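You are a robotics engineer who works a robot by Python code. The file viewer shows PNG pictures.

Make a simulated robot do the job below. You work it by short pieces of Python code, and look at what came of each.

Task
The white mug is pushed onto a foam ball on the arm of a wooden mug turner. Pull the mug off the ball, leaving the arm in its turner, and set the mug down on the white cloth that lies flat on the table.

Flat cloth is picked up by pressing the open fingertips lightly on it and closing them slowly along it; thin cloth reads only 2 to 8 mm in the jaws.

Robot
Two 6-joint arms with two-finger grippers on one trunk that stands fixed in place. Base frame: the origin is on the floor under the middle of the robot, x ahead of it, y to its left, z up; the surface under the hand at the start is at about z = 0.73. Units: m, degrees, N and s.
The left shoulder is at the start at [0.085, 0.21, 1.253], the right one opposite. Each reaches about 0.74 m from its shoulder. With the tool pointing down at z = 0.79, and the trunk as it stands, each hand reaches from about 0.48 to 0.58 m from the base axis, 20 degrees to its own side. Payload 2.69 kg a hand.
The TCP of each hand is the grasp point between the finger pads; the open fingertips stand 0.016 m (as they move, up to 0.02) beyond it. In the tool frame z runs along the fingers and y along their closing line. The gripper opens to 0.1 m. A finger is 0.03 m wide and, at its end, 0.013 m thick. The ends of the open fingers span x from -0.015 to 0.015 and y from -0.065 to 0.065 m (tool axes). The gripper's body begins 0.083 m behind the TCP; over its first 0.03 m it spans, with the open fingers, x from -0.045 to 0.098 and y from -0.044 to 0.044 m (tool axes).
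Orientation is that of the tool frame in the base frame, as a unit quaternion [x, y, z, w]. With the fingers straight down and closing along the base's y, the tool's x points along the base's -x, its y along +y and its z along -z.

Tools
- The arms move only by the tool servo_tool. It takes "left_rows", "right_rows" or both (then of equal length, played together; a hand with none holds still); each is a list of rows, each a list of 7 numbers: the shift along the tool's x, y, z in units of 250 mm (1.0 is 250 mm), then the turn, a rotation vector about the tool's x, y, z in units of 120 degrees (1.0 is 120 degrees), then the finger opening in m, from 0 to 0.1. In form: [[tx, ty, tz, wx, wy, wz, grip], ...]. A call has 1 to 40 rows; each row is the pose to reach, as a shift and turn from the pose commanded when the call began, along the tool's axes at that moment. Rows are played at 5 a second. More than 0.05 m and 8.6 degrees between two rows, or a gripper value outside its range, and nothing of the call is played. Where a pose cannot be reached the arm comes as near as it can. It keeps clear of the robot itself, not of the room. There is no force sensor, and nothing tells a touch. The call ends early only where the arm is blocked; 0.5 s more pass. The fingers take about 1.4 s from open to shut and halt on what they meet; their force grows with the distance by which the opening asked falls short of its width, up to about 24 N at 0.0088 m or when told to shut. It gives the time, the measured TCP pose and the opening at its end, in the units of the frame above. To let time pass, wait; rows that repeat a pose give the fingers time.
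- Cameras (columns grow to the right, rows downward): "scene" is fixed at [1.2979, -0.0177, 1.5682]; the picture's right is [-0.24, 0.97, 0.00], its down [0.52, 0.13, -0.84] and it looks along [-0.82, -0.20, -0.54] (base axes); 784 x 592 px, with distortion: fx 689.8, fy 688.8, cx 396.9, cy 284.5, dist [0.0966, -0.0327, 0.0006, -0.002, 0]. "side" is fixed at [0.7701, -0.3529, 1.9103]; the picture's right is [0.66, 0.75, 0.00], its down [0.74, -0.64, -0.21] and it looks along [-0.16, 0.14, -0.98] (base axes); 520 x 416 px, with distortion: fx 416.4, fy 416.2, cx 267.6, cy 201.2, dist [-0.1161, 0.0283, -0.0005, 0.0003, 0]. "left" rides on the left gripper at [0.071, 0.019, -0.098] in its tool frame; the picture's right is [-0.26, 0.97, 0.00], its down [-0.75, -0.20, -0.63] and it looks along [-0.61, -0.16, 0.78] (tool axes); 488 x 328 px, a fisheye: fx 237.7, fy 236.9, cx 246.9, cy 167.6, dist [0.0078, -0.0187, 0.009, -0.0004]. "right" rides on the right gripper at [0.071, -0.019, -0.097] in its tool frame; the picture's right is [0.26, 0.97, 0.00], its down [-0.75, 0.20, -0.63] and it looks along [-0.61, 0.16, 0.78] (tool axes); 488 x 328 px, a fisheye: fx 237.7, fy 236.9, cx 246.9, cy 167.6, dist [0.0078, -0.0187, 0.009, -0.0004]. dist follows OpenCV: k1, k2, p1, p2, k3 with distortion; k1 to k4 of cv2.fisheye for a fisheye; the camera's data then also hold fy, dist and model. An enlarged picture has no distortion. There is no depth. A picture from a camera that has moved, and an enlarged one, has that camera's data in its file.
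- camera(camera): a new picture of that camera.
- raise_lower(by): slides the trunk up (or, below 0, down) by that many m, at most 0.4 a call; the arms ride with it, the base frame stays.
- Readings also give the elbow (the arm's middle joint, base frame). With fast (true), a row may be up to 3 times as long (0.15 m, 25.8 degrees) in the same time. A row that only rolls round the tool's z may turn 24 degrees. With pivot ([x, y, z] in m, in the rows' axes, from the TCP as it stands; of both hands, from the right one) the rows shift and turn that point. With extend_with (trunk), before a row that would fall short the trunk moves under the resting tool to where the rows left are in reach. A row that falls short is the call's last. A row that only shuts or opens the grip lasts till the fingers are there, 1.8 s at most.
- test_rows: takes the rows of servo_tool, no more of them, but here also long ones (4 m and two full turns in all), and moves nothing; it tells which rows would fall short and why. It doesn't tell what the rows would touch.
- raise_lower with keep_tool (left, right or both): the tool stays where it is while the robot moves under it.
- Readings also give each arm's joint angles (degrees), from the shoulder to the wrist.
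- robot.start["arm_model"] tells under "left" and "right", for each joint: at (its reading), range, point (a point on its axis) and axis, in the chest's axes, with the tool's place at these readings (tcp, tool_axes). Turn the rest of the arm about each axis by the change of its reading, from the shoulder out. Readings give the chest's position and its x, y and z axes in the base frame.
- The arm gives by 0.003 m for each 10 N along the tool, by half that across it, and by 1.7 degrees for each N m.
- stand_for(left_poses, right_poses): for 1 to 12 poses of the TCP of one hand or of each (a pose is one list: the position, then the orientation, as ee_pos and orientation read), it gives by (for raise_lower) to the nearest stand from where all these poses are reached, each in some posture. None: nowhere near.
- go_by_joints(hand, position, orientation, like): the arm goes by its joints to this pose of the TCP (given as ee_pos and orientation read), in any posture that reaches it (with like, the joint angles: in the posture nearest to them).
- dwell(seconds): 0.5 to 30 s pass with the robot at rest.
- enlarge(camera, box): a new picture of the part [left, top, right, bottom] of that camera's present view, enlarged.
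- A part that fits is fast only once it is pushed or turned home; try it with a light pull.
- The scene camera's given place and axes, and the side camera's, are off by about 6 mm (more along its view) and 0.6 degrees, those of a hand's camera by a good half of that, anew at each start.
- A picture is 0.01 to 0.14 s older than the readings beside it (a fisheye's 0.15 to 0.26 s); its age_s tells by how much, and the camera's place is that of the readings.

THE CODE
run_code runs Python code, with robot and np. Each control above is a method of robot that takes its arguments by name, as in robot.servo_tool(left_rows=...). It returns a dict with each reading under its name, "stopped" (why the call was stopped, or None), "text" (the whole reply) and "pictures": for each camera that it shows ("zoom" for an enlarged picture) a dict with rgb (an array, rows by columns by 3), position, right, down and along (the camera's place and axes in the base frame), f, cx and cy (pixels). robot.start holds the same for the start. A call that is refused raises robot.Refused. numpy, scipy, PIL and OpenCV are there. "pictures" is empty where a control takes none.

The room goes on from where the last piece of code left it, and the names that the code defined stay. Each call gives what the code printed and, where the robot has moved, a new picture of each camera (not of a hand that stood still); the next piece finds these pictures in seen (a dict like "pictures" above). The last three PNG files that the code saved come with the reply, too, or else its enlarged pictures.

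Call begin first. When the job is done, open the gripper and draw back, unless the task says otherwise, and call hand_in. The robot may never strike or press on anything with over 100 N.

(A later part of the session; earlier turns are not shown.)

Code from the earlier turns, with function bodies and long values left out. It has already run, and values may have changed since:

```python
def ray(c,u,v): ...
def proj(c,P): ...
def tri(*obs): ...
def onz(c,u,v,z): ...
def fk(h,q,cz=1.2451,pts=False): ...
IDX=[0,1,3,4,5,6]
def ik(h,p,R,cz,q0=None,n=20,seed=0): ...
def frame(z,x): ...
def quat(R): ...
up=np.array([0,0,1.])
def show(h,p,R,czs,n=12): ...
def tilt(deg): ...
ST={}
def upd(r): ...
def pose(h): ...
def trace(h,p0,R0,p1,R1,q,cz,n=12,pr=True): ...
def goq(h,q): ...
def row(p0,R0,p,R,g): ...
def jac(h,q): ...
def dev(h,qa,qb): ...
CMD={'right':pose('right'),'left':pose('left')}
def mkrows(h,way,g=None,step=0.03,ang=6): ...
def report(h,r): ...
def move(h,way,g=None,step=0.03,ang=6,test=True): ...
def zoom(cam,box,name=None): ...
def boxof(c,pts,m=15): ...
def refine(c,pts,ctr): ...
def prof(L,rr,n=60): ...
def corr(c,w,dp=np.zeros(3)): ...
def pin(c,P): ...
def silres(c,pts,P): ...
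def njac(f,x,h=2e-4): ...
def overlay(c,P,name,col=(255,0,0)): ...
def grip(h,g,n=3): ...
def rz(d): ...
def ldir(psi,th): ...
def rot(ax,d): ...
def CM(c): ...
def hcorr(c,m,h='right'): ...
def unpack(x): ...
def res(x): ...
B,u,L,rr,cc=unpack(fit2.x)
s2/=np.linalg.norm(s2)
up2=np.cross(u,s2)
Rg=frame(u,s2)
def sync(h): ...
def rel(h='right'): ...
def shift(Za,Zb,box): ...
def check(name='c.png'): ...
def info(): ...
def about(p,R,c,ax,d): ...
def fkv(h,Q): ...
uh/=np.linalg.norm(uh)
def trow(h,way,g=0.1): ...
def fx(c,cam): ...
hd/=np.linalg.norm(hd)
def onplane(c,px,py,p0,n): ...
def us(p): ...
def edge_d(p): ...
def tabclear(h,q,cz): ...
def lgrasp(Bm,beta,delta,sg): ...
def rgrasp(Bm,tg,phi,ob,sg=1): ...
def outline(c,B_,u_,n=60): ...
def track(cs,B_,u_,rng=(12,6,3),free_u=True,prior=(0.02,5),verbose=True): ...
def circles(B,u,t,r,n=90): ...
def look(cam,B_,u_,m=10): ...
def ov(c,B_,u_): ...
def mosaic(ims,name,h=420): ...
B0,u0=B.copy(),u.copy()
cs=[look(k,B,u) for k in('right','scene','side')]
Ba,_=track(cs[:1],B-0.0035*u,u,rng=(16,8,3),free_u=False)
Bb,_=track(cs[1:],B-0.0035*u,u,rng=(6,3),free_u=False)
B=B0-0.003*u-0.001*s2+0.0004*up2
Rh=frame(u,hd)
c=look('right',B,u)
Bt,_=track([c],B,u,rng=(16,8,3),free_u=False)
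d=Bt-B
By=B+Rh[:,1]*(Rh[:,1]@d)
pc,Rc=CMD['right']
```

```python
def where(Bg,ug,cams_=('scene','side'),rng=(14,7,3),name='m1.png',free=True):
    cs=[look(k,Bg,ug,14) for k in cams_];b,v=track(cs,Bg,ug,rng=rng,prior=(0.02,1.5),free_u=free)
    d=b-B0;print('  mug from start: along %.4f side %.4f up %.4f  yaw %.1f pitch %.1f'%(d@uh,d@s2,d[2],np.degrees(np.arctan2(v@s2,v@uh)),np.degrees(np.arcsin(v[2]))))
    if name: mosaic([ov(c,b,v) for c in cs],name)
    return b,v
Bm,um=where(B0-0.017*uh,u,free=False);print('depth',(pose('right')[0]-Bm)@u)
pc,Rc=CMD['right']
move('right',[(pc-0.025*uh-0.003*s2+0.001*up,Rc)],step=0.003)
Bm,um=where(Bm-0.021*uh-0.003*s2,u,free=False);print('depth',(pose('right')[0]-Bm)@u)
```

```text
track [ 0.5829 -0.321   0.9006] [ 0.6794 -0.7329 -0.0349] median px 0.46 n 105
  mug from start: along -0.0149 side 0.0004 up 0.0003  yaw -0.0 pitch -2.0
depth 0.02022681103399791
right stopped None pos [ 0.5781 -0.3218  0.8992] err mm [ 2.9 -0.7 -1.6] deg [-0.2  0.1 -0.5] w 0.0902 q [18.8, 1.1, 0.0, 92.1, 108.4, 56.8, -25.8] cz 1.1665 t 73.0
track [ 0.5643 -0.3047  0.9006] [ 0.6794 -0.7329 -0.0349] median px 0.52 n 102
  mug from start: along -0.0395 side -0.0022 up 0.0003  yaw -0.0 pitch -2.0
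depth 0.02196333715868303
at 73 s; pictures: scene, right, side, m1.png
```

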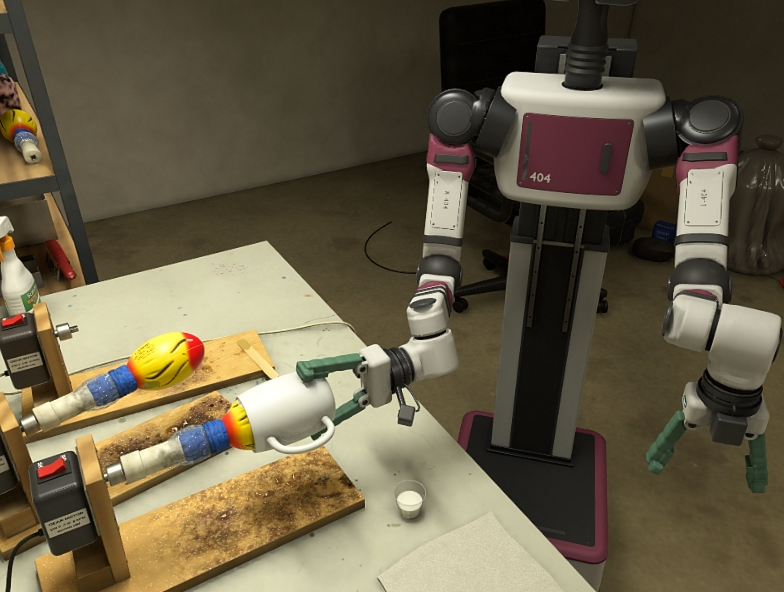

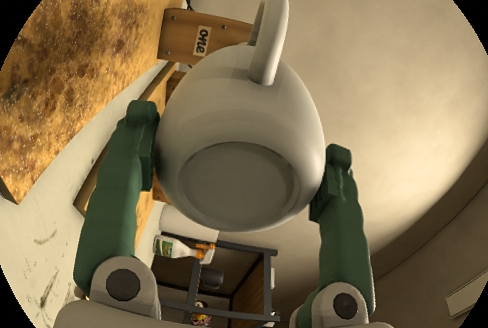

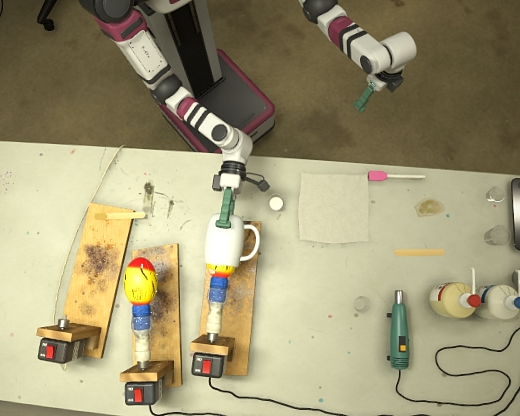

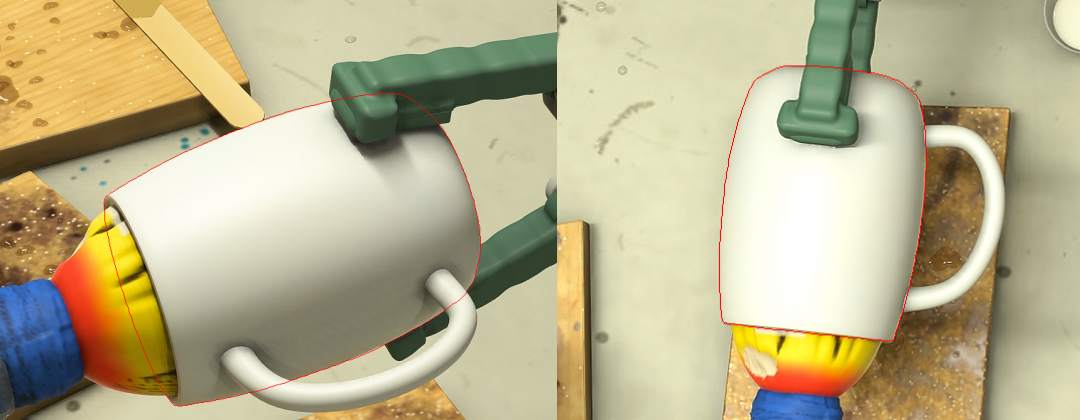

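```python
pc,Rc=CMD['right']
r=move('right',[(pc-0.045*uh-0.007*s2,Rc)],step=0.003)
if r: Bm,um=where(Bm-0.045*uh-0.007*s2,u);print('depth',(pose('right')[0]-Bm)@u)
zoom('side',[160,150,320,416],'m2.png');zoom('scene',[280,420,460,560],'m3.png')
```

```text
right stopped None pos [ 0.542  -0.2932  0.8986] err mm [ 2.5 -0.3 -2.2] deg [-0.3  0.2 -0.5] w 0.0894 q [12.0, -7.0, 0.0, 100.8, 102.7, 54.3, -29.4] cz 1.1682 t 76.5
track [ 0.5301 -0.277   0.9012] [ 0.6821 -0.7301 -0.041 ] median px 0.47 n 102
  mug from start: along -0.0831 side -0.0084 up 0.0009  yaw 0.2 pitch -2.3
depth 0.02008621497771424
at 77 s; pictures: scene, right, side, m1.png, m2.png, m3.png
```

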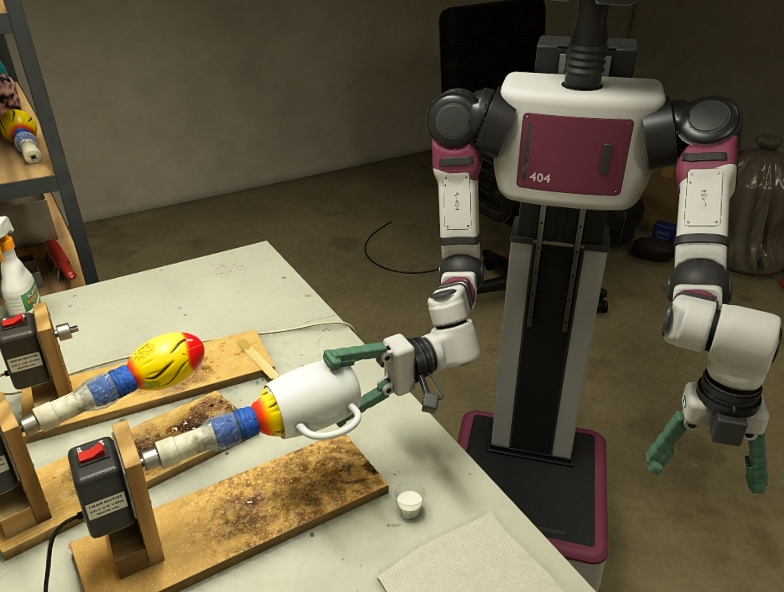

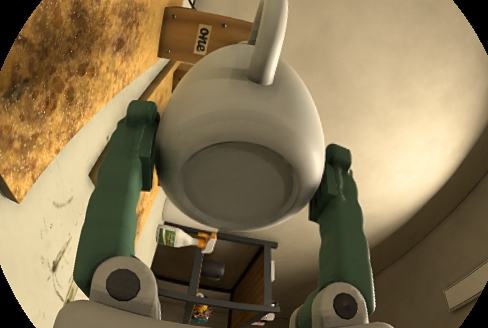

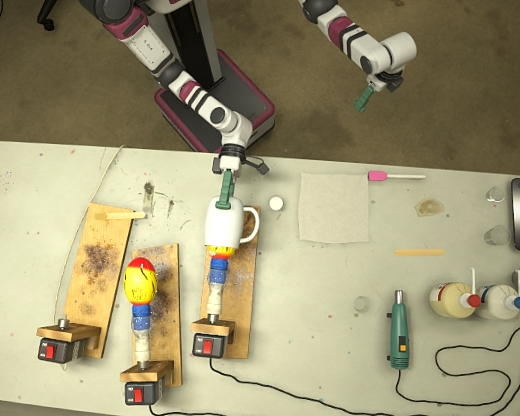

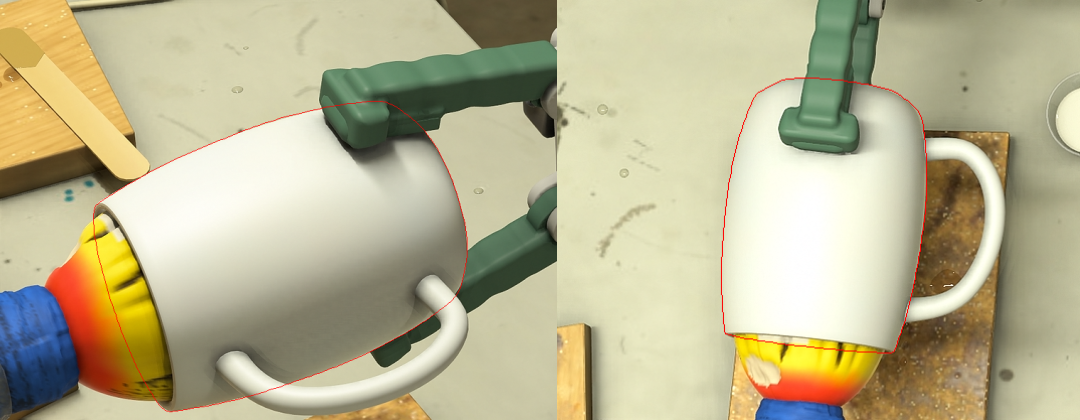

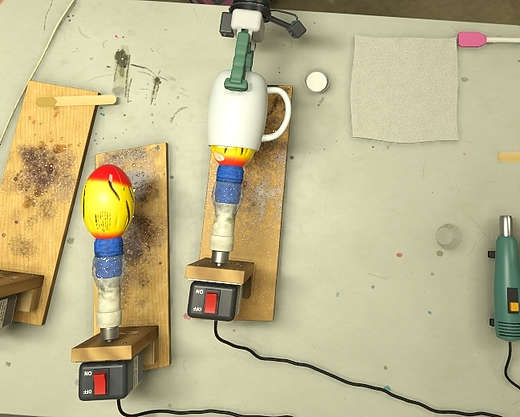

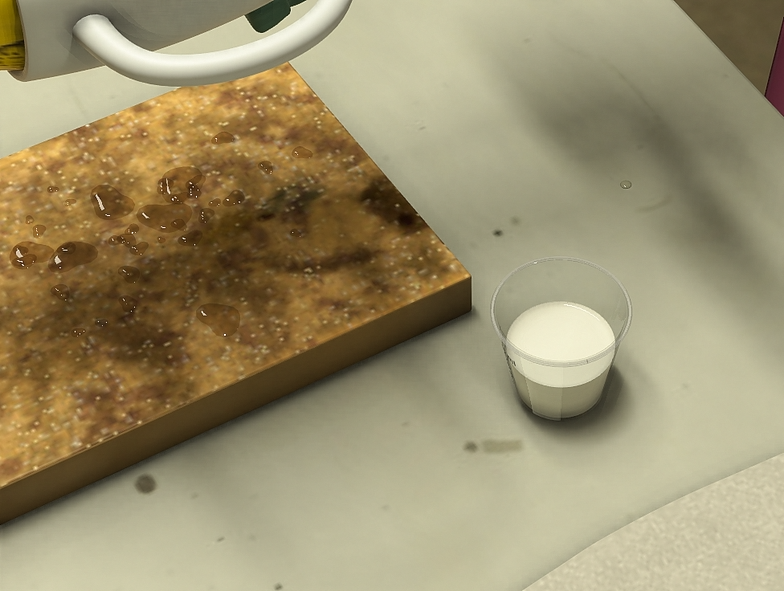

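```python
grip('right',0.1);upd(robot.dwell(seconds=0.5));sync('right')
p,R=pose('right');Ry=rot(up2,25)@Rg
tip=Bm+0.036*u;py=tip-0.013*Ry[:,2];py[2]=p[2]+0.0005
print(robot.test_rows(right_rows=mkrows('right',[(py,Ry),(py-0.06*uh,Ry)]))['text'])
r=move('right',[(py,Ry)],ang=4)
grip('right',0.07,n=5)
pc,Rc=CMD['right']
move('right',[(pc-0.03*uh-0.001*s2+0.002*up,Rc)],step=0.003)
Bm,um=where(Bm-0.027*uh-0.001*s2,u);print('depth',(pose('right')[0]-Bm)@u)
```

```text
right stopped None pos [ 0.5415 -0.2917  0.9011] err mm [2.  1.2 0.3] deg [-0.3  0.2 -0.5] w 0.0999 q [12.0, -7.2, 0.0, 101.0, 102.8, 54.4, -29.8] cz 1.1671 t 77.8
every row is in reach
right stopped None pos [ 0.5413 -0.2985  0.9029] err mm [-1.2 -0.1  1.4] deg [ 0.3 -0.3  0.2] w 0.0999 q [2.3, 12.1, 0.0, 110.1, 141.1, 35.4, -41.8] cz 1.1672 t 80.2
right stopped None pos [ 0.5408 -0.2991  0.8978] err mm [-1.7 -0.7 -3.7] deg [0.6 0.1 0. ] w 0.0906 q [2.1, 12.0, 0.0, 109.9, 141.2, 35.4, -41.7] cz 1.1664 t 81.9
right stopped None pos [ 0.5225 -0.2777  0.9007] err mm [ 1.1 -0.6 -2.8] deg [ 0.3 -0.   0.1] w 0.0903 q [-1.6, 6.6, 0.0, 114.5, 139.6, 34.3, -46.1] cz 1.1666 t 84.5
track [ 0.5117 -0.2567  0.9021] [ 0.6814 -0.7308 -0.0392] median px 0.33 n 98
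  mug from start: along -0.1104 side -0.0082 up 0.0019  yaw 0.2 pitch -2.2
depth 0.022717873986505398
at 84 s; pictures: scene, right, side, m1.png
```

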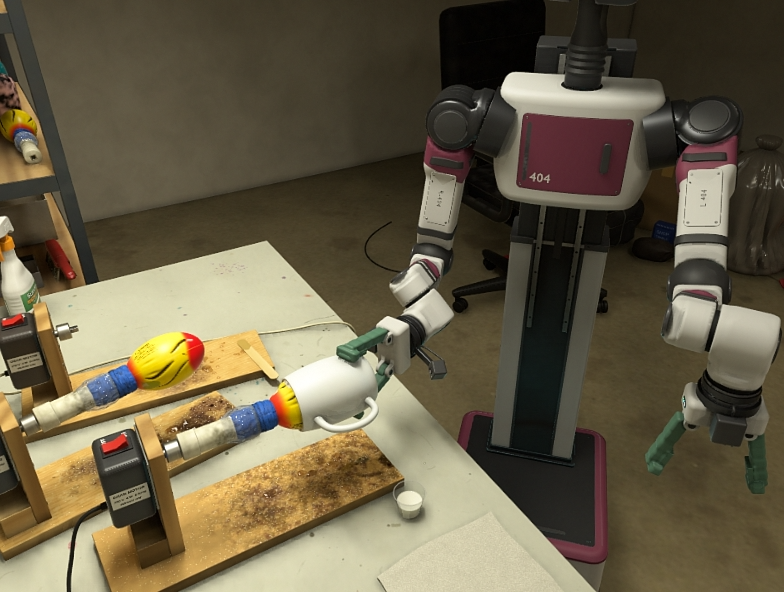

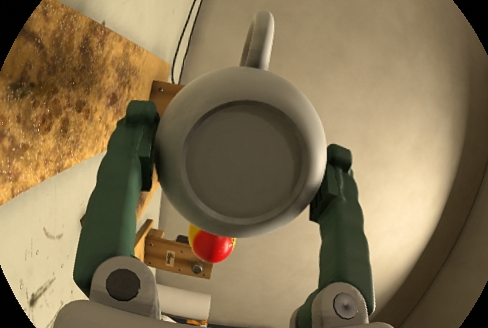

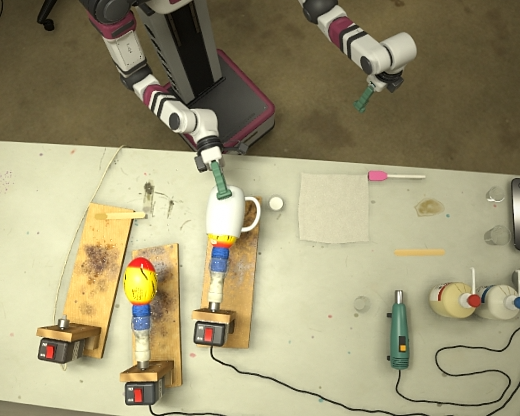

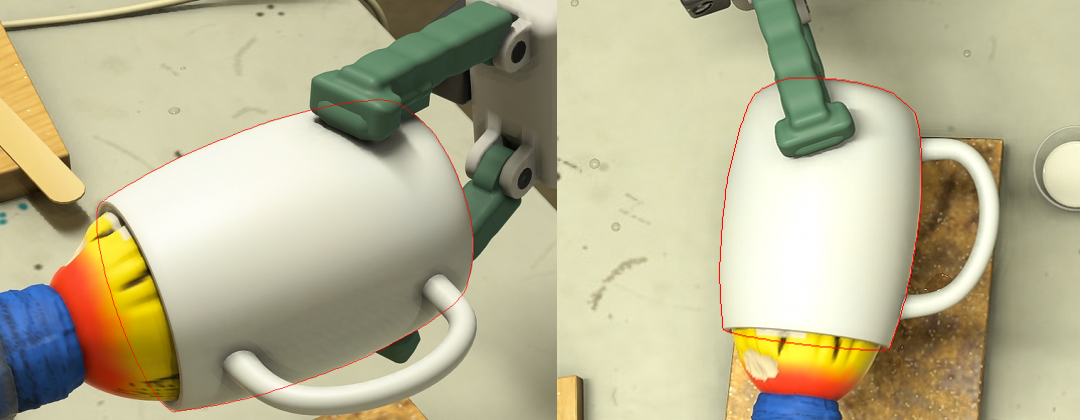

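```python
pc,Rc=CMD['right']
r=move('right',[(pc-0.035*uh-0.001*s2-0.001*up,Rc)],step=0.003)
grip('right',0.1);upd(robot.dwell(seconds=0.5));sync('right');pc,Rc=CMD['right']
r=move('right',[(pc-0.03*Rc[:,2],Rc),(pc-0.055*Rc[:,2]-0.02*s2,Rc)],step=0.008)
Bm,um=where(Bm-0.035*uh-0.001*s2,u)
```

```text
right stopped None pos [ 0.4972 -0.2527  0.8992] err mm [ 0.3 -0.6 -3.3] deg [ 0.1 -0.   0. ] w 0.09 q [-6.9, -1.0, 0.0, 118.7, 137.7, 30.6, -51.4] cz 1.1666 t 87.2
right stopped None pos [ 0.4958 -0.2517  0.9026] err mm [-1.1  0.4  0.1] deg [0.  0.  0.1] w 0.0998 q [-6.9, -0.8, 0.0, 119.2, 138.4, 31.0, -52.0] cz 1.1677 t 88.4
right stopped None pos [ 0.4306 -0.2454  0.904 ] err mm [ 0.5 -0.7 -0. ] deg [0. 0. 0.] w 0.0998 q [-21.1, -6.7, 0.0, 128.8, 143.2, 23.4, -59.5] cz 1.1676 t 91.2
track [ 0.4869 -0.232   0.9002] [ 0.6824 -0.7304 -0.0289] median px 0.47 n 104
  mug from start: along -0.1455 side -0.0095 up -0.0000  yaw 0.2 pitch -1.7
at 91 s; pictures: scene, right, side, m1.png
```

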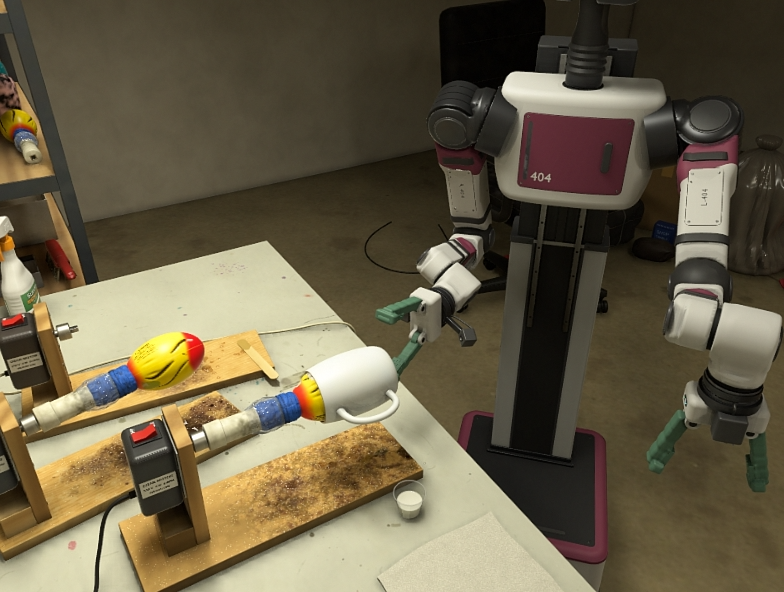

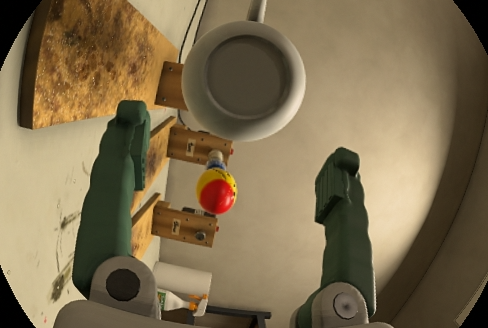

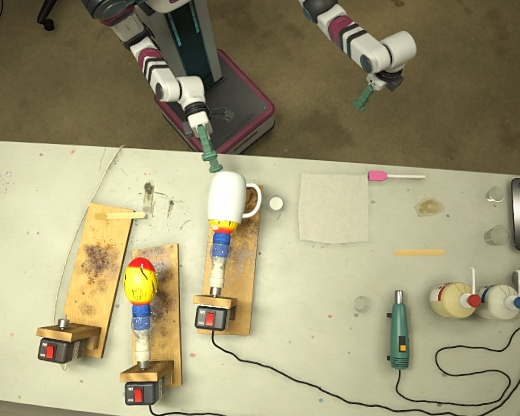

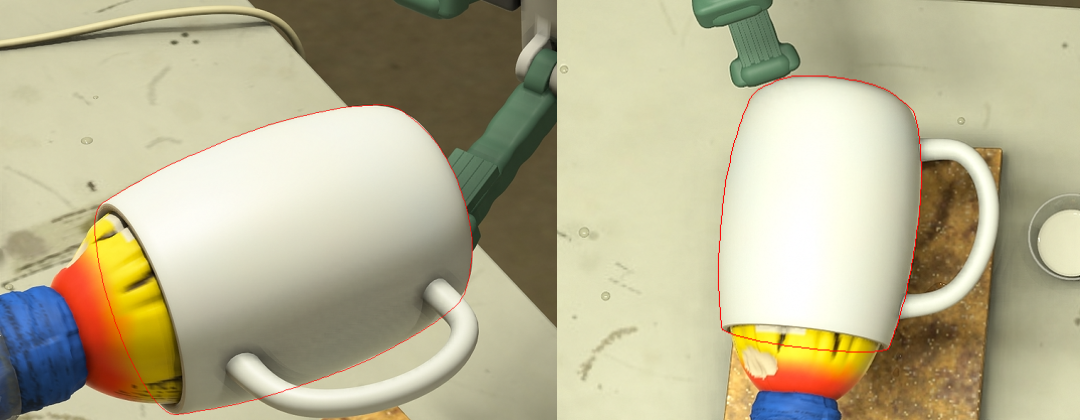

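```python
u=u0.copy();print(Bm)
def rep(h,name,p,R,cz,q0):
    e,q=ik(h,p,R,cz,q0=q0)[0];P_=fk(h,q,cz,True)[2]
    print('  %-16s %.3f'%(name,e),np.round(q[IDX]),'tc %.2f'%tabclear(h,q,cz),'elbow',np.round(P_[3],2),'wrist',us(P_[5]));return q
for cz in (0.90,0.95):
    print('cz',cz);q=[55,55,0,85,70,-80,-100]
    p,R=rgrasp(Bm,0.165,25,5);q=rep('right','pipe pre',p-0.07*R[:,2],R,cz,q);q=rep('right','pipe',p,R,cz,q)
    for pull in (0.03,0.06):
        p,R=rgrasp(Bm-pull*u,0.108,10,0);q=rep('right','mug pre',p-0.07*R[:,2],R,cz,q);q=rep('right','mug',p,R,cz,q)
    p,R=rgrasp(Bm-0.11*u,0.108,10,0);q=rep('right','off',p,R,cz,q)
    q=rep('right','half roll',p+0.06*up,rot(R[:,2],45)@R,cz,q);R2=frame(s2,up);q=rep('right','upright',p+0.06*up,R2,cz,q)
    for psi in (30,10): q=rep('right','cloth',np.array([0.70,-0.05,0.84]),frame(ldir(psi,0),up),cz,q)
    for sg in (1,-1):
        q=[75,-5,0,55,80,-65,-140 if sg>0 else 40]
        p,R=lgrasp(Bm,45,0,sg);q=rep('left','L pre',p-0.07*R[:,2],R,cz,q);q=rep('left','L grasp',p,R,cz,q);q=rep('left','L pulled',p-0.09*u,R,cz,q)
print((rot(s2,45)@u))
```

```text
[ 0.4869 -0.232   0.9002]
cz 0.9
  pipe pre         0.000 [  37.   80.   91.  109.  -65. -112.] tc 0.16 elbow [ 0.18 -0.48  0.89] wrist xyz [ 0.403 -0.507  1.011]  u 0.003 s -0.257
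  pipe             0.000 [  44.   63.   89.   91.  -70. -108.] tc 0.12 elbow [ 0.24 -0.44  0.85] wrist xyz [ 0.453 -0.468  0.981]  u 0.008 s -0.194
  mug pre          0.005 [   9.  103.  105.  164.  -31. -149.] tc 0.22 elbow [ 0.1  -0.49  0.97] wrist xyz [ 0.348 -0.475  0.947]  u -0.059 s -0.276
  mug              0.000 [  23.   74.  115.  101.  -37. -102.] tc 0.11 elbow [ 0.17 -0.48  0.84] wrist xyz [ 0.393 -0.427  0.933]  u -0.063 s -0.210
  mug pre          0.018 [   9.  105.  110.  164.  -27. -146.] tc 0.22 elbow [ 0.1  -0.49  0.98] wrist xyz [ 0.343 -0.452  0.952]  u -0.079 s -0.264
  mug              0.000 [ 19.  76. 123.  93. -33. -92.] tc 0.12 elbow [ 0.15 -0.49  0.85] wrist xyz [ 0.372 -0.405  0.934]  u -0.093 s -0.210
  off              0.000 [ 15.  76. 135.  74. -31. -72.] tc 0.11 elbow [ 0.14 -0.49  0.84] wrist xyz [ 0.338 -0.369  0.936]  u -0.143 s -0.210
  half roll        0.000 [ 23.  86. 133.  84. -29. -24.] tc 0.17 elbow [ 0.14 -0.49  0.9 ] wrist xyz [ 0.338 -0.369  0.996]  u -0.143 s -0.210
  upright          0.000 [  17.   79.  135.   68.  -21. -155.] tc 0.13 elbow [ 0.14 -0.49  0.86] wrist xyz [ 0.335 -0.37   0.96 ]  u -0.144 s -0.214
  cloth            0.046 [  51.  -10.   77.   -3.  -35. -172.] tc 0.06 elbow [ 0.3  -0.13  0.73] wrist xyz [ 0.515 -0.109  0.846]  u -0.214 s 0.096
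  cloth            0.000 [  49.  -14.   75.  -25.  -32. -163.] tc 0.07 elbow [ 0.29 -0.11  0.73] wrist xyz [ 0.498 -0.086  0.84 ]  u -0.242 s 0.099
  L pre            0.000 [  69.   -0.   67.   87.  -74. -135.] tc 0.18 elbow [0.35 0.15 0.81] wrist xyz [0.572 0.07  0.906]  u -0.306 s 0.259
  L grasp          0.000 [  77.   -7.   52.   85.  -67. -142.] tc 0.17 elbow [0.35 0.1  0.85] wrist xyz [ 0.569 -0.     0.904]  u -0.256 s 0.209
  L pulled         0.000 [  57.   -8.   93.   75.  -79. -120.] tc 0.19 elbow [0.32 0.13 0.76] wrist xyz [0.508 0.066 0.907]  u -0.346 s 0.209
  L pre            0.000 [ 69.  -0.  67.  87. -74.  45.] tc 0.18 elbow [0.35 0.15 0.81] wrist xyz [0.572 0.07  0.906]  u -0.306 s 0.259
  L grasp          0.000 [ 77.  -7.  52.  85. -67.  38.] tc 0.17 elbow [0.35 0.1  0.85] wrist xyz [ 0.569 -0.     0.904]  u -0.256 s 0.209
  L pulled         0.000 [ 57.  -8.  93.  75. -79.  60.] tc 0.19 elbow [0.32 0.13 0.76] wrist xyz [0.508 0.066 0.907]  u -0.346 s 0.209
cz 0.95
  pipe pre         0.000 [  29.   78.   94.  109.  -58. -115.] tc 0.19 elbow [ 0.17 -0.48  0.92] wrist xyz [ 0.403 -0.507  1.011]  u 0.003 s -0.257
  pipe             0.000 [  38.   61.   91.   90.  -65. -112.] tc 0.14 elbow [ 0.23 -0.44  0.87] wrist xyz [ 0.453 -0.468  0.981]  u 0.008 s -0.194
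  mug pre          0.000 [   4.   97.  107.  164.  -28. -156.] tc 0.22 elbow [ 0.1  -0.5   0.99] wrist xyz [ 0.342 -0.475  0.945]  u -0.063 s -0.279
  mug              0.000 [  18.   68.  115.   99.  -36. -107.] tc 0.13 elbow [ 0.16 -0.47  0.86] wrist xyz [ 0.393 -0.427  0.933]  u -0.063 s -0.210
  mug pre          0.013 [   3.  100.  113.  164.  -23. -154.] tc 0.22 elbow [ 0.1 -0.5  1. ] wrist xyz [ 0.336 -0.451  0.948]  u -0.084 s -0.268
  mug              0.000 [ 14.  68. 123.  90. -33. -97.] tc 0.13 elbow [ 0.15 -0.48  0.86] wrist xyz [ 0.372 -0.405  0.934]  u -0.093 s -0.210
  off              0.000 [ 10.  66. 135.  71. -34. -80.] tc 0.11 elbow [ 0.13 -0.47  0.84] wrist xyz [ 0.338 -0.369  0.936]  u -0.143 s -0.210
  half roll        0.000 [ 16.  78. 135.  76. -30. -26.] tc 0.17 elbow [ 0.14 -0.49  0.9 ] wrist xyz [ 0.338 -0.369  0.996]  u -0.143 s -0.210
  upright          0.000 [  11.   70.  135.   66.  -23. -163.] tc 0.13 elbow [ 0.13 -0.48  0.86] wrist xyz [ 0.335 -0.37   0.96 ]  u -0.144 s -0.214
  cloth            0.049 [  46.  -12.   69.   -8.  -21. -172.] tc 0.08 elbow [ 0.28 -0.12  0.77] wrist xyz [ 0.516 -0.1    0.835]  u -0.219 s 0.102
  cloth            0.000 [  44.  -14.   69.  -31.  -22. -157.] tc 0.09 elbow [ 0.27 -0.11  0.76] wrist xyz [ 0.498 -0.086  0.84 ]  u -0.242 s 0.099
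  L pre            0.000 [  64.   -2.   65.   87.  -74. -142.] tc 0.18 elbow [0.34 0.15 0.84] wrist xyz [0.572 0.07  0.906]  u -0.306 s 0.259
  L grasp          0.000 [  73.   -9.   48.   86.  -67. -150.] tc 0.17 elbow [0.34 0.1  0.88] wrist xyz [ 0.569 -0.     0.904]  u -0.256 s 0.209
  L pulled         0.000 [  51.  -10.   91.   74.  -80. -128.] tc 0.19 elbow [0.3  0.13 0.78] wrist xyz [0.508 0.066 0.907]  u -0.346 s 0.209
  L pre            0.000 [ 64.  -2.  65.  87. -74.  38.] tc 0.18 elbow [0.34 0.15 0.84] wrist xyz [0.572 0.07  0.906]  u -0.306 s 0.259
  L grasp          0.000 [ 73.  -9.  48.  86. -67.  30.] tc 0.17 elbow [0.34 0.1  0.88] wrist xyz [ 0.569 -0.     0.904]  u -0.256 s 0.209
  L pulled         0.000 [ 51. -10.  91.  74. -80.  52.] tc 0.19 elbow [0.3  0.13 0.78] wrist xyz [0.508 0.066 0.907]  u -0.346 s 0.209
[ 0.4637 -0.5002 -0.7313]
at 91 s; pictures: none, as the robot has not moved
```

```python
def hgrasp(Bm,ax,h_,beta,t,r_,sg):
    b=np.radians(beta);z=ax*np.cos(b)-h_*np.sin(b);x=ax*np.sin(b)+h_*np.cos(b)
    return Bm+t*ax+r_*h_,frame(z,sg*x)
print('left pull with handle raised')
for cz in (0.90,0.95):
  for dl,pull in ((0,0),(30,0),(45,0),(45,0.03),(60,0.05),(75,0.09),(90,0.09)):
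    p,R=lgrasp(Bm-pull*u,45,dl,-1);rep('left','cz%.2f d%d p%.2f'%(cz,dl,pull),p,R,cz,[80,-5,0,55,70,-75,40])
print('right chain')
for sg in (1,-1):
  for cz in (1.0,1.1):
    print(' sg',sg,'cz',cz)
    for psi in (15,35):
        h_=-ldir(psi,0);p,R=hgrasp(np.array([0.715,-0.06,0.735]),up,h_,122,0.08,0.07,sg)
        q=rep('right','place %d'%psi,p,R,cz,[55,0,0,50,10,-55,(-165 if sg>0 else 0)])
```

```text
left pull with handle raised
  cz0.90 d0 p0.00  0.000 [ 77.  -7.  52.  85. -67.  38.] tc 0.17 elbow [0.35 0.1  0.85] wrist xyz [ 0.569 -0.     0.904]  u -0.256 s 0.209
  cz0.90 d30 p0.00 0.000 [ 90.  -8.  50.  66. -77.  34.] tc 0.25 elbow [0.35 0.08 0.91] wrist xyz [ 0.55  -0.023  1.013]  u -0.253 s 0.180
  cz0.90 d45 p0.00 0.000 [ 97. -10.  48.  56. -82.  30.] tc 0.28 elbow [0.34 0.06 0.94] wrist xyz [ 0.526 -0.048  1.058]  u -0.251 s 0.146
  cz0.90 d45 p0.03 0.000 [ 89. -11.  67.  53. -91.  38.] tc 0.26 elbow [0.34 0.07 0.9 ] wrist xyz [ 0.506 -0.026  1.059]  u -0.281 s 0.146
  cz0.90 d60 p0.05 0.000 [  91.  -15.   74.   42. -101.   35.] tc 0.26 elbow [0.33 0.05 0.9 ] wrist xyz [ 0.46  -0.043  1.095]  u -0.300 s 0.100
  cz0.90 d75 p0.09 0.004 [  92.  -21.   85.   29. -115.   29.] tc 0.26 elbow [0.31 0.03 0.9 ] wrist xyz [ 0.398 -0.051  1.117]  u -0.336 s 0.049
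  cz0.90 d90 p0.09 0.022 [ 100.  -23.   75.   23. -115.   20.] tc 0.28 elbow [0.3  0.01 0.93] wrist xyz [ 0.38  -0.089  1.14 ]  u -0.320 s 0.011
  cz0.95 d0 p0.00  0.000 [ 73.  -9.  48.  86. -67.  30.] tc 0.17 elbow [0.34 0.1  0.88] wrist xyz [ 0.569 -0.     0.904]  u -0.256 s 0.209
  cz0.95 d30 p0.00 0.000 [ 82. -11.  55.  62. -77.  31.] tc 0.26 elbow [0.34 0.08 0.92] wrist xyz [ 0.55  -0.023  1.013]  u -0.253 s 0.180
  cz0.95 d45 p0.00 0.000 [ 87. -14.  56.  51. -82.  29.] tc 0.28 elbow [0.34 0.06 0.94] wrist xyz [ 0.526 -0.048  1.058]  u -0.251 s 0.146
  cz0.95 d45 p0.03 0.000 [ 80. -15.  71.  48. -91.  34.] tc 0.27 elbow [0.33 0.07 0.91] wrist xyz [ 0.506 -0.026  1.059]  u -0.281 s 0.146
  cz0.95 d60 p0.05 0.000 [  82.  -20.   79.   35. -102.   30.] tc 0.27 elbow [0.32 0.04 0.91] wrist xyz [ 0.46  -0.043  1.095]  u -0.300 s 0.100
  cz0.95 d75 p0.09 0.018 [  85.  -23.   86.   28. -115.   25.] tc 0.27 elbow [0.31 0.03 0.92] wrist xyz [ 0.417 -0.044  1.129]  u -0.328 s 0.068
  cz0.95 d90 p0.09 0.046 [  94.  -23.   75.   25. -115.   16.] tc 0.30 elbow [0.31 0.02 0.95] wrist xyz [ 0.408 -0.079  1.158]  u -0.308 s 0.038
right chain
 sg 1 cz 1.0
  place 15         0.023 [  44.  -14.   84.  -12.  -69. -172.] tc 0.14 elbow [ 0.27 -0.12  0.81] wrist xyz [ 0.486 -0.109  0.928]  u -0.233 s 0.075
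  place 35         0.076 [  47.    1.   89.   19.  -80. -172.] tc 0.10 elbow [ 0.3  -0.18  0.82] wrist xyz [ 0.509 -0.183  0.954]  u -0.163 s 0.041
 sg 1 cz 1.1
  place 15         0.019 [  35.  -15.   70.  -17.  -47. -172.] tc 0.18 elbow [ 0.24 -0.12  0.88] wrist xyz [ 0.482 -0.104  0.922]  u -0.240 s 0.075
  place 35         0.087 [  40.  -11.   61.  -12.  -41. -172.] tc 0.18 elbow [ 0.27 -0.13  0.9 ] wrist xyz [ 0.508 -0.114  0.914]  u -0.215 s 0.087
 sg -1 cz 1.0
  place 15         0.000 [ 42. -13.  88.  -7. -70.   0.] tc 0.13 elbow [ 0.27 -0.12  0.8 ] wrist xyz [ 0.479 -0.123  0.924]  u -0.227 s 0.060
  place 35         0.000 [ 44.   3.  87.  26. -73. -16.] tc 0.09 elbow [ 0.3  -0.2   0.81] wrist xyz [ 0.515 -0.2    0.924]  u -0.147 s 0.034
 sg -1 cz 1.1
  place 15         0.000 [ 34. -13.  76.  -8. -50.  -1.] tc 0.18 elbow [ 0.24 -0.13  0.88] wrist xyz [ 0.479 -0.123  0.924]  u -0.227 s 0.060
  place 35         0.000 [ 38.   1.  75.  28. -57. -26.] tc 0.17 elbow [ 0.27 -0.19  0.89] wrist xyz [ 0.515 -0.2    0.924]  u -0.147 s 0.034
at 91 s; pictures: none, as the robot has not moved
```

```python
sync('right');pc,Rc=CMD['right']
r=move('right',[(pc+np.array([0.03,-0.05,0.07]),Rc),(pc+np.array([0.10,-0.10,0.2]),Rc)],step=0.025)
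def qway(h,qs,dq=5):
    cz=ST['chest position'][2];qa=np.array(ST[h+'_joint angles'],float);way=[]
    for qb in qs:
        qb=np.array(qb,float);n=int(np.ceil(np.abs(qb-qa).max()/dq))
        for t in np.linspace(0,1,n+1)[1:]: way.append(fk(h,qa+(qb-qa)*t,cz))
        qa=qb
    return way
pR,RR_=rgrasp(Bm,0.165,40,8)
e,qT=ik('right',pR-0.06*RR_[:,2]+0.03*up,RR_,0.90,q0=[45,65,0,85,80,-80,-110])[0];print(e,np.round(qT))
qa=np.array(ST['right_joint angles'])
qs=[[20,30,0,110,120,25,-75],[24,34,0,106,120,-25,-75],qT]
way=qway('right',qs,7);print(len(way),np.round([w[0] for w in way[::3]],2))
sync('right');rows=mkrows('right',way,step=0.048,ang=8.4);print(len(rows))
print(robot.test_rows(right_rows=rows[:40])['text'])
```

```text
NOT PLAYED: right hand would fall short: row 8, 9, 10, 11 (row 8: joint 4 at its end (1 is at the shoulder); short by 0.01 m and 0.0 degrees; another posture of the arm reaches the last pose; with extend_with the robot looks for a place from which the rows are in reach)
2.2329778020772393e-10 [  61.   67.    0.   85.   86.  -96. -103.]
25 [[ 0.46 -0.25  0.92]
 [ 0.55 -0.29  1.02]
 [ 0.6  -0.31  1.14]
 [ 0.6  -0.25  1.15]
 [ 0.58 -0.2   1.14]
 [ 0.58 -0.18  1.15]
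 [ 0.59 -0.21  1.16]
 [ 0.59 -0.28  1.19]
 [ 0.56 -0.38  1.23]]
39
right hand would fall short: row 36, 37, 38, 39 (row 36: joint 5 at its end (1 is at the shoulder); short by 0.005 m and 118.0 degrees; another posture of the arm reaches the last pose; with extend_with the robot looks for a place from which the rows are in reach)
at 91 s; pictures: scene, side
```

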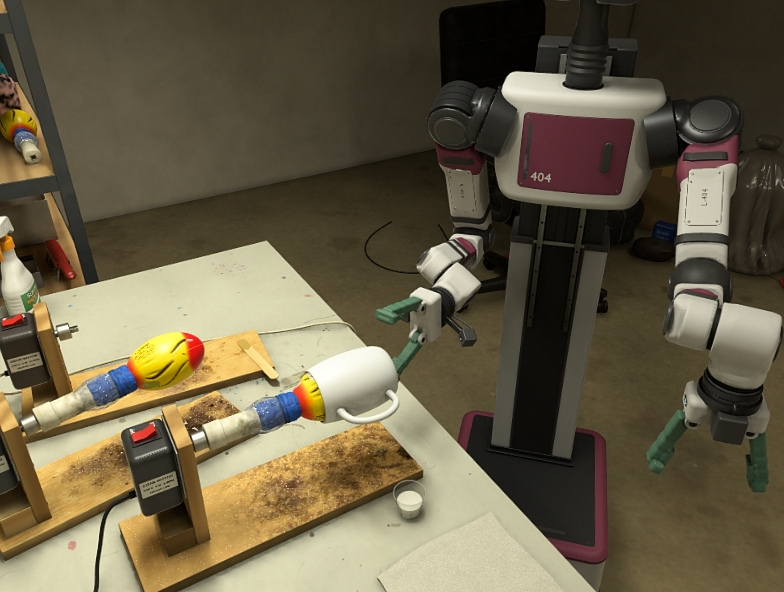

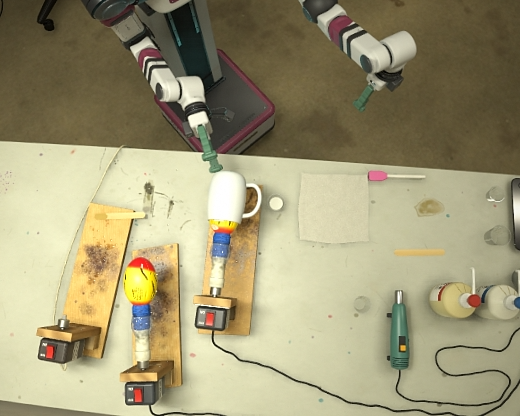

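```python
r=upd(robot.raise_lower(by=0.15));print(r['stopped'],r['right_ee_pos'],r['chest position']);sync('right');sync('left')
def cond(h,qs,n=5):
    for qa,qb in zip(qs[:-1],qs[1:]):
        for t in np.linspace(0,1,n+1)[1:]:
            q=np.array(qa)+(np.array(qb)-np.array(qa))*t;J=jac(h,q);print(np.round(q[IDX]),'det %.1e smin %.3f'%(np.linalg.det(J),np.linalg.svd(J)[1][-1]),np.round(fk(h,q,ST['chest position'][2])[0],2))
cond('right',[ST['right_joint angles']]+qs,4)
for cz in (0.9,0.95):
  for phi,ob,back in ((40,8,0),(40,8,0.06),(55,10,0),(55,10,0.06),(55,20,0),(55,20,0.06),(40,20,0),(40,20,0.06)):
    p,R=rgrasp(Bm,0.18,phi,ob);e,q=ik('right',p-back*R[:,2],R,cz,q0=[55,50,0,80,60,-80,-110])[0];J=jac('right',q)
    print(cz,phi,ob,back,'%.3f'%e,np.round(q[IDX]),'det %.1e smin %.3f'%(np.linalg.det(J),np.linalg.svd(J)[1][-1]))
```

```text
None [0.4307, -0.2443, 1.0542] [0.0009, -0.0009, 1.3125]
[-11.   3. 125. 138.  24. -64.] det 5.6e-05 smin 0.051 [ 0.48 -0.26  1.08]
[ -1.  12. 120. 132.  25. -68.] det 6.6e-05 smin 0.046 [ 0.52 -0.28  1.13]
[ 10.  21. 115. 126.  25. -71.] det 7.3e-05 smin 0.042 [ 0.57 -0.3   1.2 ]
[ 20.  30. 110. 120.  25. -75.] det 7.6e-05 smin 0.039 [ 0.59 -0.33  1.28]
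[ 21.  31. 109. 120.  12. -75.] det 4.9e-05 smin 0.024 [ 0.6  -0.29  1.29]
[ 22.  32. 108. 120.   0. -75.] det 1.8e-05 smin 0.009 [ 0.6  -0.25  1.29]
[ 23.  33. 107. 120. -12. -75.] det -1.5e-05 smin 0.007 [ 0.59 -0.21  1.29]
[ 24.  34. 106. 120. -25. -75.] det -4.7e-05 smin 0.024 [ 0.57 -0.18  1.28]
[ 33.  42. 101. 112. -43. -82.] det -9.4e-05 smin 0.046 [ 0.58 -0.18  1.29]
[ 43.  50.  95. 103. -61. -89.] det -1.3e-04 smin 0.063 [ 0.59 -0.22  1.31]
[ 52.  58.  90.  95. -79. -96.] det -1.3e-04 smin 0.069 [ 0.59 -0.29  1.33]
[  61.   67.   85.   86.  -96. -103.] det -1.2e-04 smin 0.059 [ 0.56 -0.38  1.38]
0.9 40 8 0 0.000 [  57.   56.   81.   75.  -91. -109.] det -1.4e-04 smin 0.064
0.9 40 8 0.06 0.000 [  57.   66.   83.   85.  -93. -107.] det -1.2e-04 smin 0.059
0.9 55 10 0 0.000 [  68.   48.   72.   58. -108. -114.] det -1.3e-04 smin 0.057
0.9 55 10 0.06 0.000 [  73.   54.   73.   64. -114. -111.] det -1.2e-04 smin 0.053
0.9 55 20 0 0.000 [  63.   46.   84.   50. -107. -108.] det -1.4e-04 smin 0.072
0.9 55 20 0.06 0.000 [  66.   53.   90.   59. -113. -103.] det -1.2e-04 smin 0.066
0.9 40 20 0 0.000 [ 52.  54.  94.  62. -88. -99.] det -1.3e-04 smin 0.079
0.9 40 20 0.06 0.000 [ 49.  67. 102.  74. -87. -93.] det -1.0e-04 smin 0.064
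0.95 40 8 0 0.000 [  49.   55.   84.   75.  -86. -110.] det -1.4e-04 smin 0.069
0.95 40 8 0.06 0.000 [  47.   66.   89.   86.  -85. -107.] det -1.2e-04 smin 0.063
0.95 55 10 0 0.000 [  60.   47.   77.   59. -104. -113.] det -1.4e-04 smin 0.065
0.95 55 10 0.06 0.000 [  62.   55.   81.   67. -109. -109.] det -1.3e-04 smin 0.062
0.95 55 20 0 0.000 [  55.   45.   89.   49. -102. -108.] det -1.4e-04 smin 0.079
0.95 55 20 0.06 0.000 [  56.   54.   96.   60. -107. -101.] det -1.2e-04 smin 0.071
0.95 40 20 0 0.000 [  44.   52.   97.   60.  -83. -100.] det -1.3e-04 smin 0.086
0.95 40 20 0.06 0.000 [ 39.  67. 106.  72. -80. -92.] det -9.4e-05 smin 0.067
at 94 s; pictures: scene, right, left, side
```

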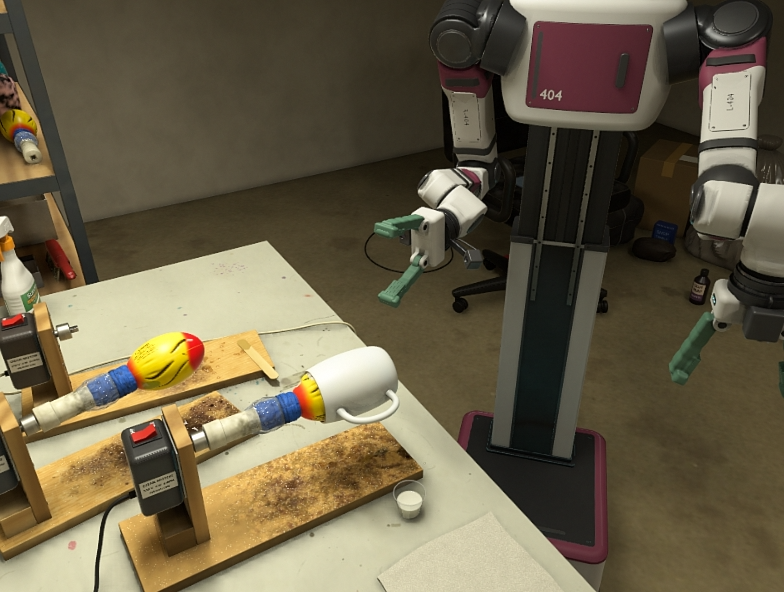

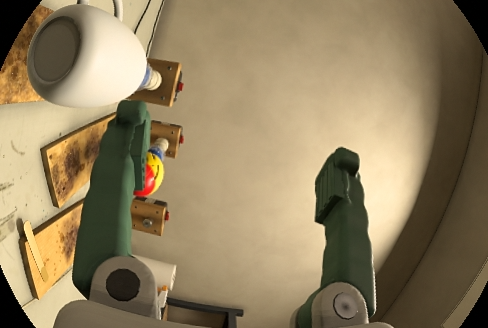

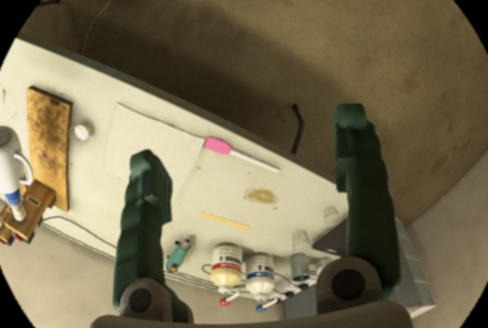

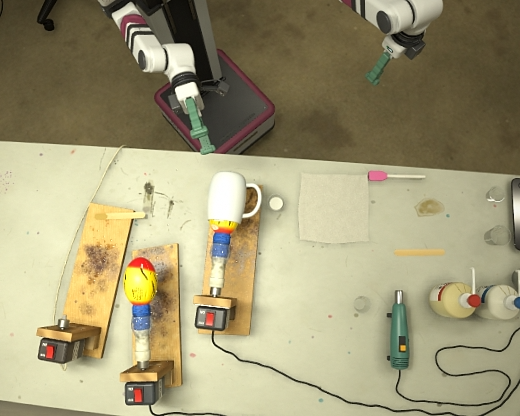

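```python
sync('right');r=move('right',qway('right',[[25,30,0,100,105,20,-75]],7),step=0.048,ang=8.4)
sync('right');r=move('right',qway('right',[[28,33,0,98,105,-30,-75]],8),step=0.048,ang=8.4)
```

```text
right stopped None pos [ 0.6239 -0.3486  1.284 ] err mm [-0.5 -1.2 -0.9] deg [ 0.4 -0.1  0.1] w 0.0998 q [24.9, 30.1, 0.0, 100.2, 105.1, 20.3, -74.7] cz 1.3126 t 96.8
right stopped None pos [ 0.6144 -0.1994  1.2477] err mm [-0.1  0.1  0.8] deg [-0.2  0.  -0.3] w 0.0998 q [27.8, 32.9, 0.0, 98.2, 104.4, -29.9, -74.9] cz 1.3146 t 98.7
at 99 s; pictures: scene, right, side
```

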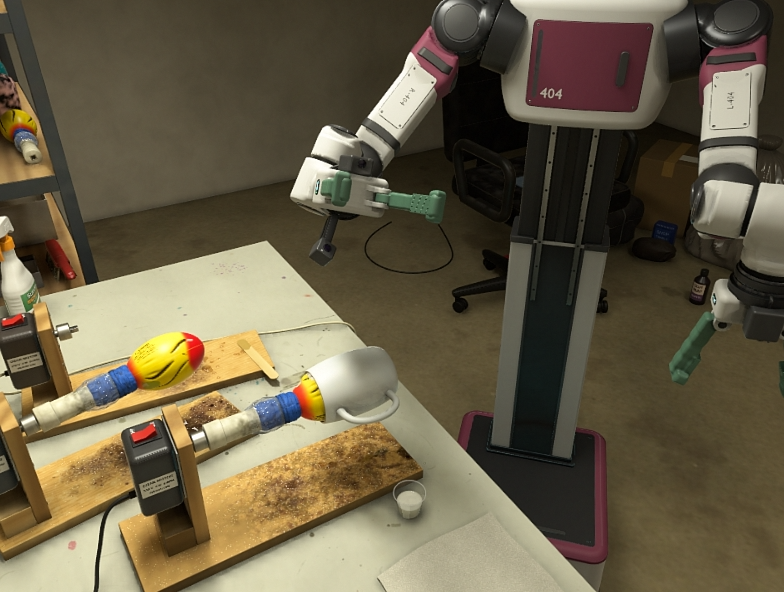

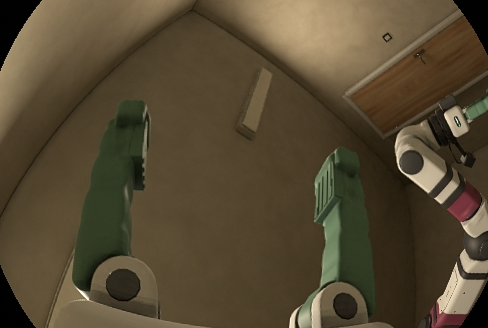

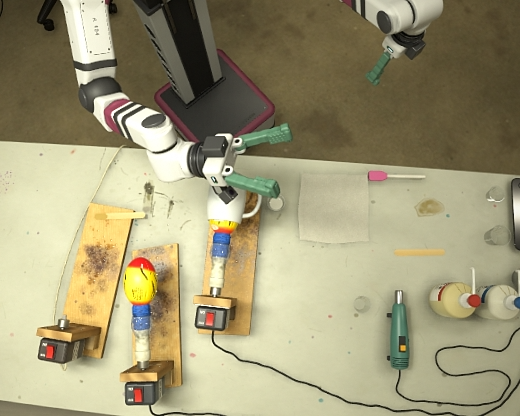

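```python
pR,RR_=rgrasp(Bm,0.166,40,12)
e,qT=ik('right',pR-0.07*RR_[:,2]+0.03*up,RR_,0.90,q0=[45,65,0,85,80,-80,-110])[0];print(e,np.round(qT))
sync('right');r=move('right',qway('right',[qT],5),step=0.048,ang=8.4)
pL,RL=lgrasp(Bm,45,0,-1)
e,qL=ik('left',pL-0.12*RL[:,2]+0.04*up,RL,0.90,q0=[70,0,0,70,87,-74,45])[0];print(e,np.round(qL))
upd(robot.dwell(seconds=0.5));sync('left');way=qway('left',[[58,12,0,70,40,-85,25],qL],5);print(np.round([w[0] for w in way[::3]],2))
r=move('left',way,step=0.048,ang=8.4)
sync('left');cz=ST['chest position'][2]
for czz in (0.87,0.90):
  for beta in (45,52):
    for dl in (0,30,45,60):
        off=up*(cz-czz);p,R=lgrasp(Bm,beta,dl,-1)
        print(czz,beta,dl,trow('left',[(p+off-0.06*R[:,2],R),(p+off,R),(p+off-0.05*u,R),(p+off-0.10*u,R)])[:130])
```

```text
1.5445550823205175e-12 [ 58.  69.   0.  91.  85. -94. -98.]
right stopped None pos [ 0.5527 -0.3814  1.3825] err mm [ 0.3 -1.6 -1. ] deg [-0.1  0.1  0.1] w 0.0998 q [58.5, 69.0, 0.0, 90.7, 85.0, -94.3, -98.6] cz 1.3143 t 101.7
4.5812382051667766e-10 [ 70.   8.   0.  72.  93. -76.  51.]
[[ 0.58  0.2   1.05]
 [ 0.63  0.16  1.08]
 [ 0.67  0.12  1.15]
 [ 0.66  0.05  1.2 ]
 [ 0.63 -0.01  1.25]
 [ 0.6  -0.06  1.31]]
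left stopped None pos [ 0.5637 -0.0866  1.3577] err mm [-2.4 -1.4  1.3] deg [ 0.  -0.3  0.3] w 0.1 q [69.0, 7.5, 0.0, 73.5, 92.0, -76.0, 51.9] cz 1.3158 t 106.3
0.87 45 0 every row is in reach
0.87 45 30 every row is in reach
0.87 45 45 every row is in reach
0.87 45 60 left hand would fall short: row 2 (row 2: the arm would meet the robot's body; short by 0.029 m and 0.0 degrees; another posture o
0.87 52 0 left hand would fall short: row 2 (row 2: the arm is stretched; short by 0.031 m and 0.0 degrees; another posture of the arm reach
0.87 52 30 left hand would fall short: row 1, 2 (row 1: the arm is stretched; short by 0.007 m and 2.0 degrees; another posture of the arm re
0.87 52 45 left hand would fall short: row 1, 2 (row 1: the arm is stretched; short by 0.01 m and 4.0 degrees; another posture of the arm rea
0.87 52 60 left hand would fall short: row 1, 2 (row 1: the arm is stretched; short by 0.018 m and 7.0 degrees; another posture of the arm re
0.9 45 0 every row is in reach
0.9 45 30 every row is in reach
0.9 45 45 every row is in reach
0.9 45 60 left hand would fall short: row 2 (row 2: the arm would meet the robot's body; short by 0.02 m and 0.0 degrees; another posture of
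0.9 52 0 left hand would fall short: row 2 (row 2: the arm is stretched; short by 0.03 m and 0.0 degrees; another posture of the arm reache
0.9 52 30 left hand would fall short: row 2 (row 2: the arm is stretched; short by 0.031 m and 0.0 degrees; another posture of the arm reach
0.9 52 45 left hand would fall short: row 2 (row 2: the arm is stretched; short by 0.032 m and 0.0 degrees; another posture of the arm reach
0.9 52 60 left hand would fall short: row 2 (row 2: the arm would meet the robot's body; short by 0.059 m and 1.0 degrees; another posture o
at 106 s; pictures: scene, right, left, side
```

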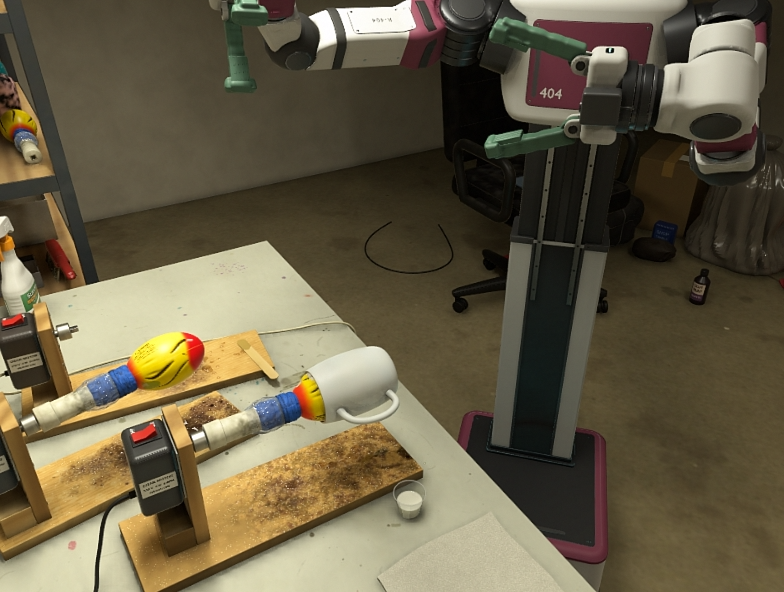

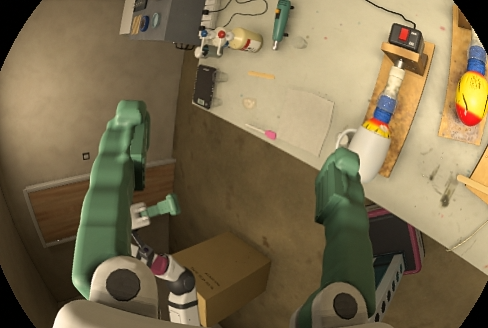

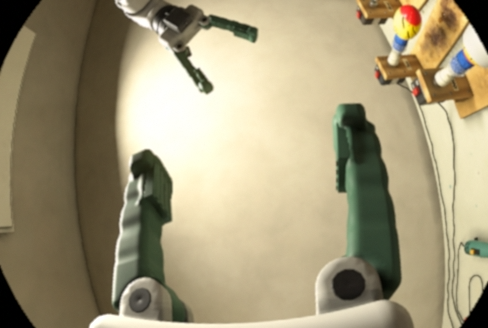

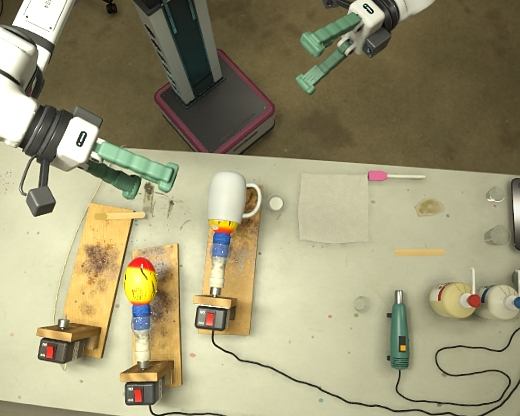

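```python
r=upd(robot.raise_lower(by=-0.33));print(r['stopped'],r['right_ee_pos'],r['left_ee_pos'],r['chest position'],r['right_elbow'],r['left_elbow']);sync('right');sync('left')
```

```text
None [0.5532, -0.3817, 1.0531] [0.5624, -0.0855, 1.0266] [-0.0013, -0.0004, 0.9888] [0.2534, -0.4475, 0.9985] [0.3614, 0.1836, 0.9142]
at 111 s; pictures: scene, right, left, side
```

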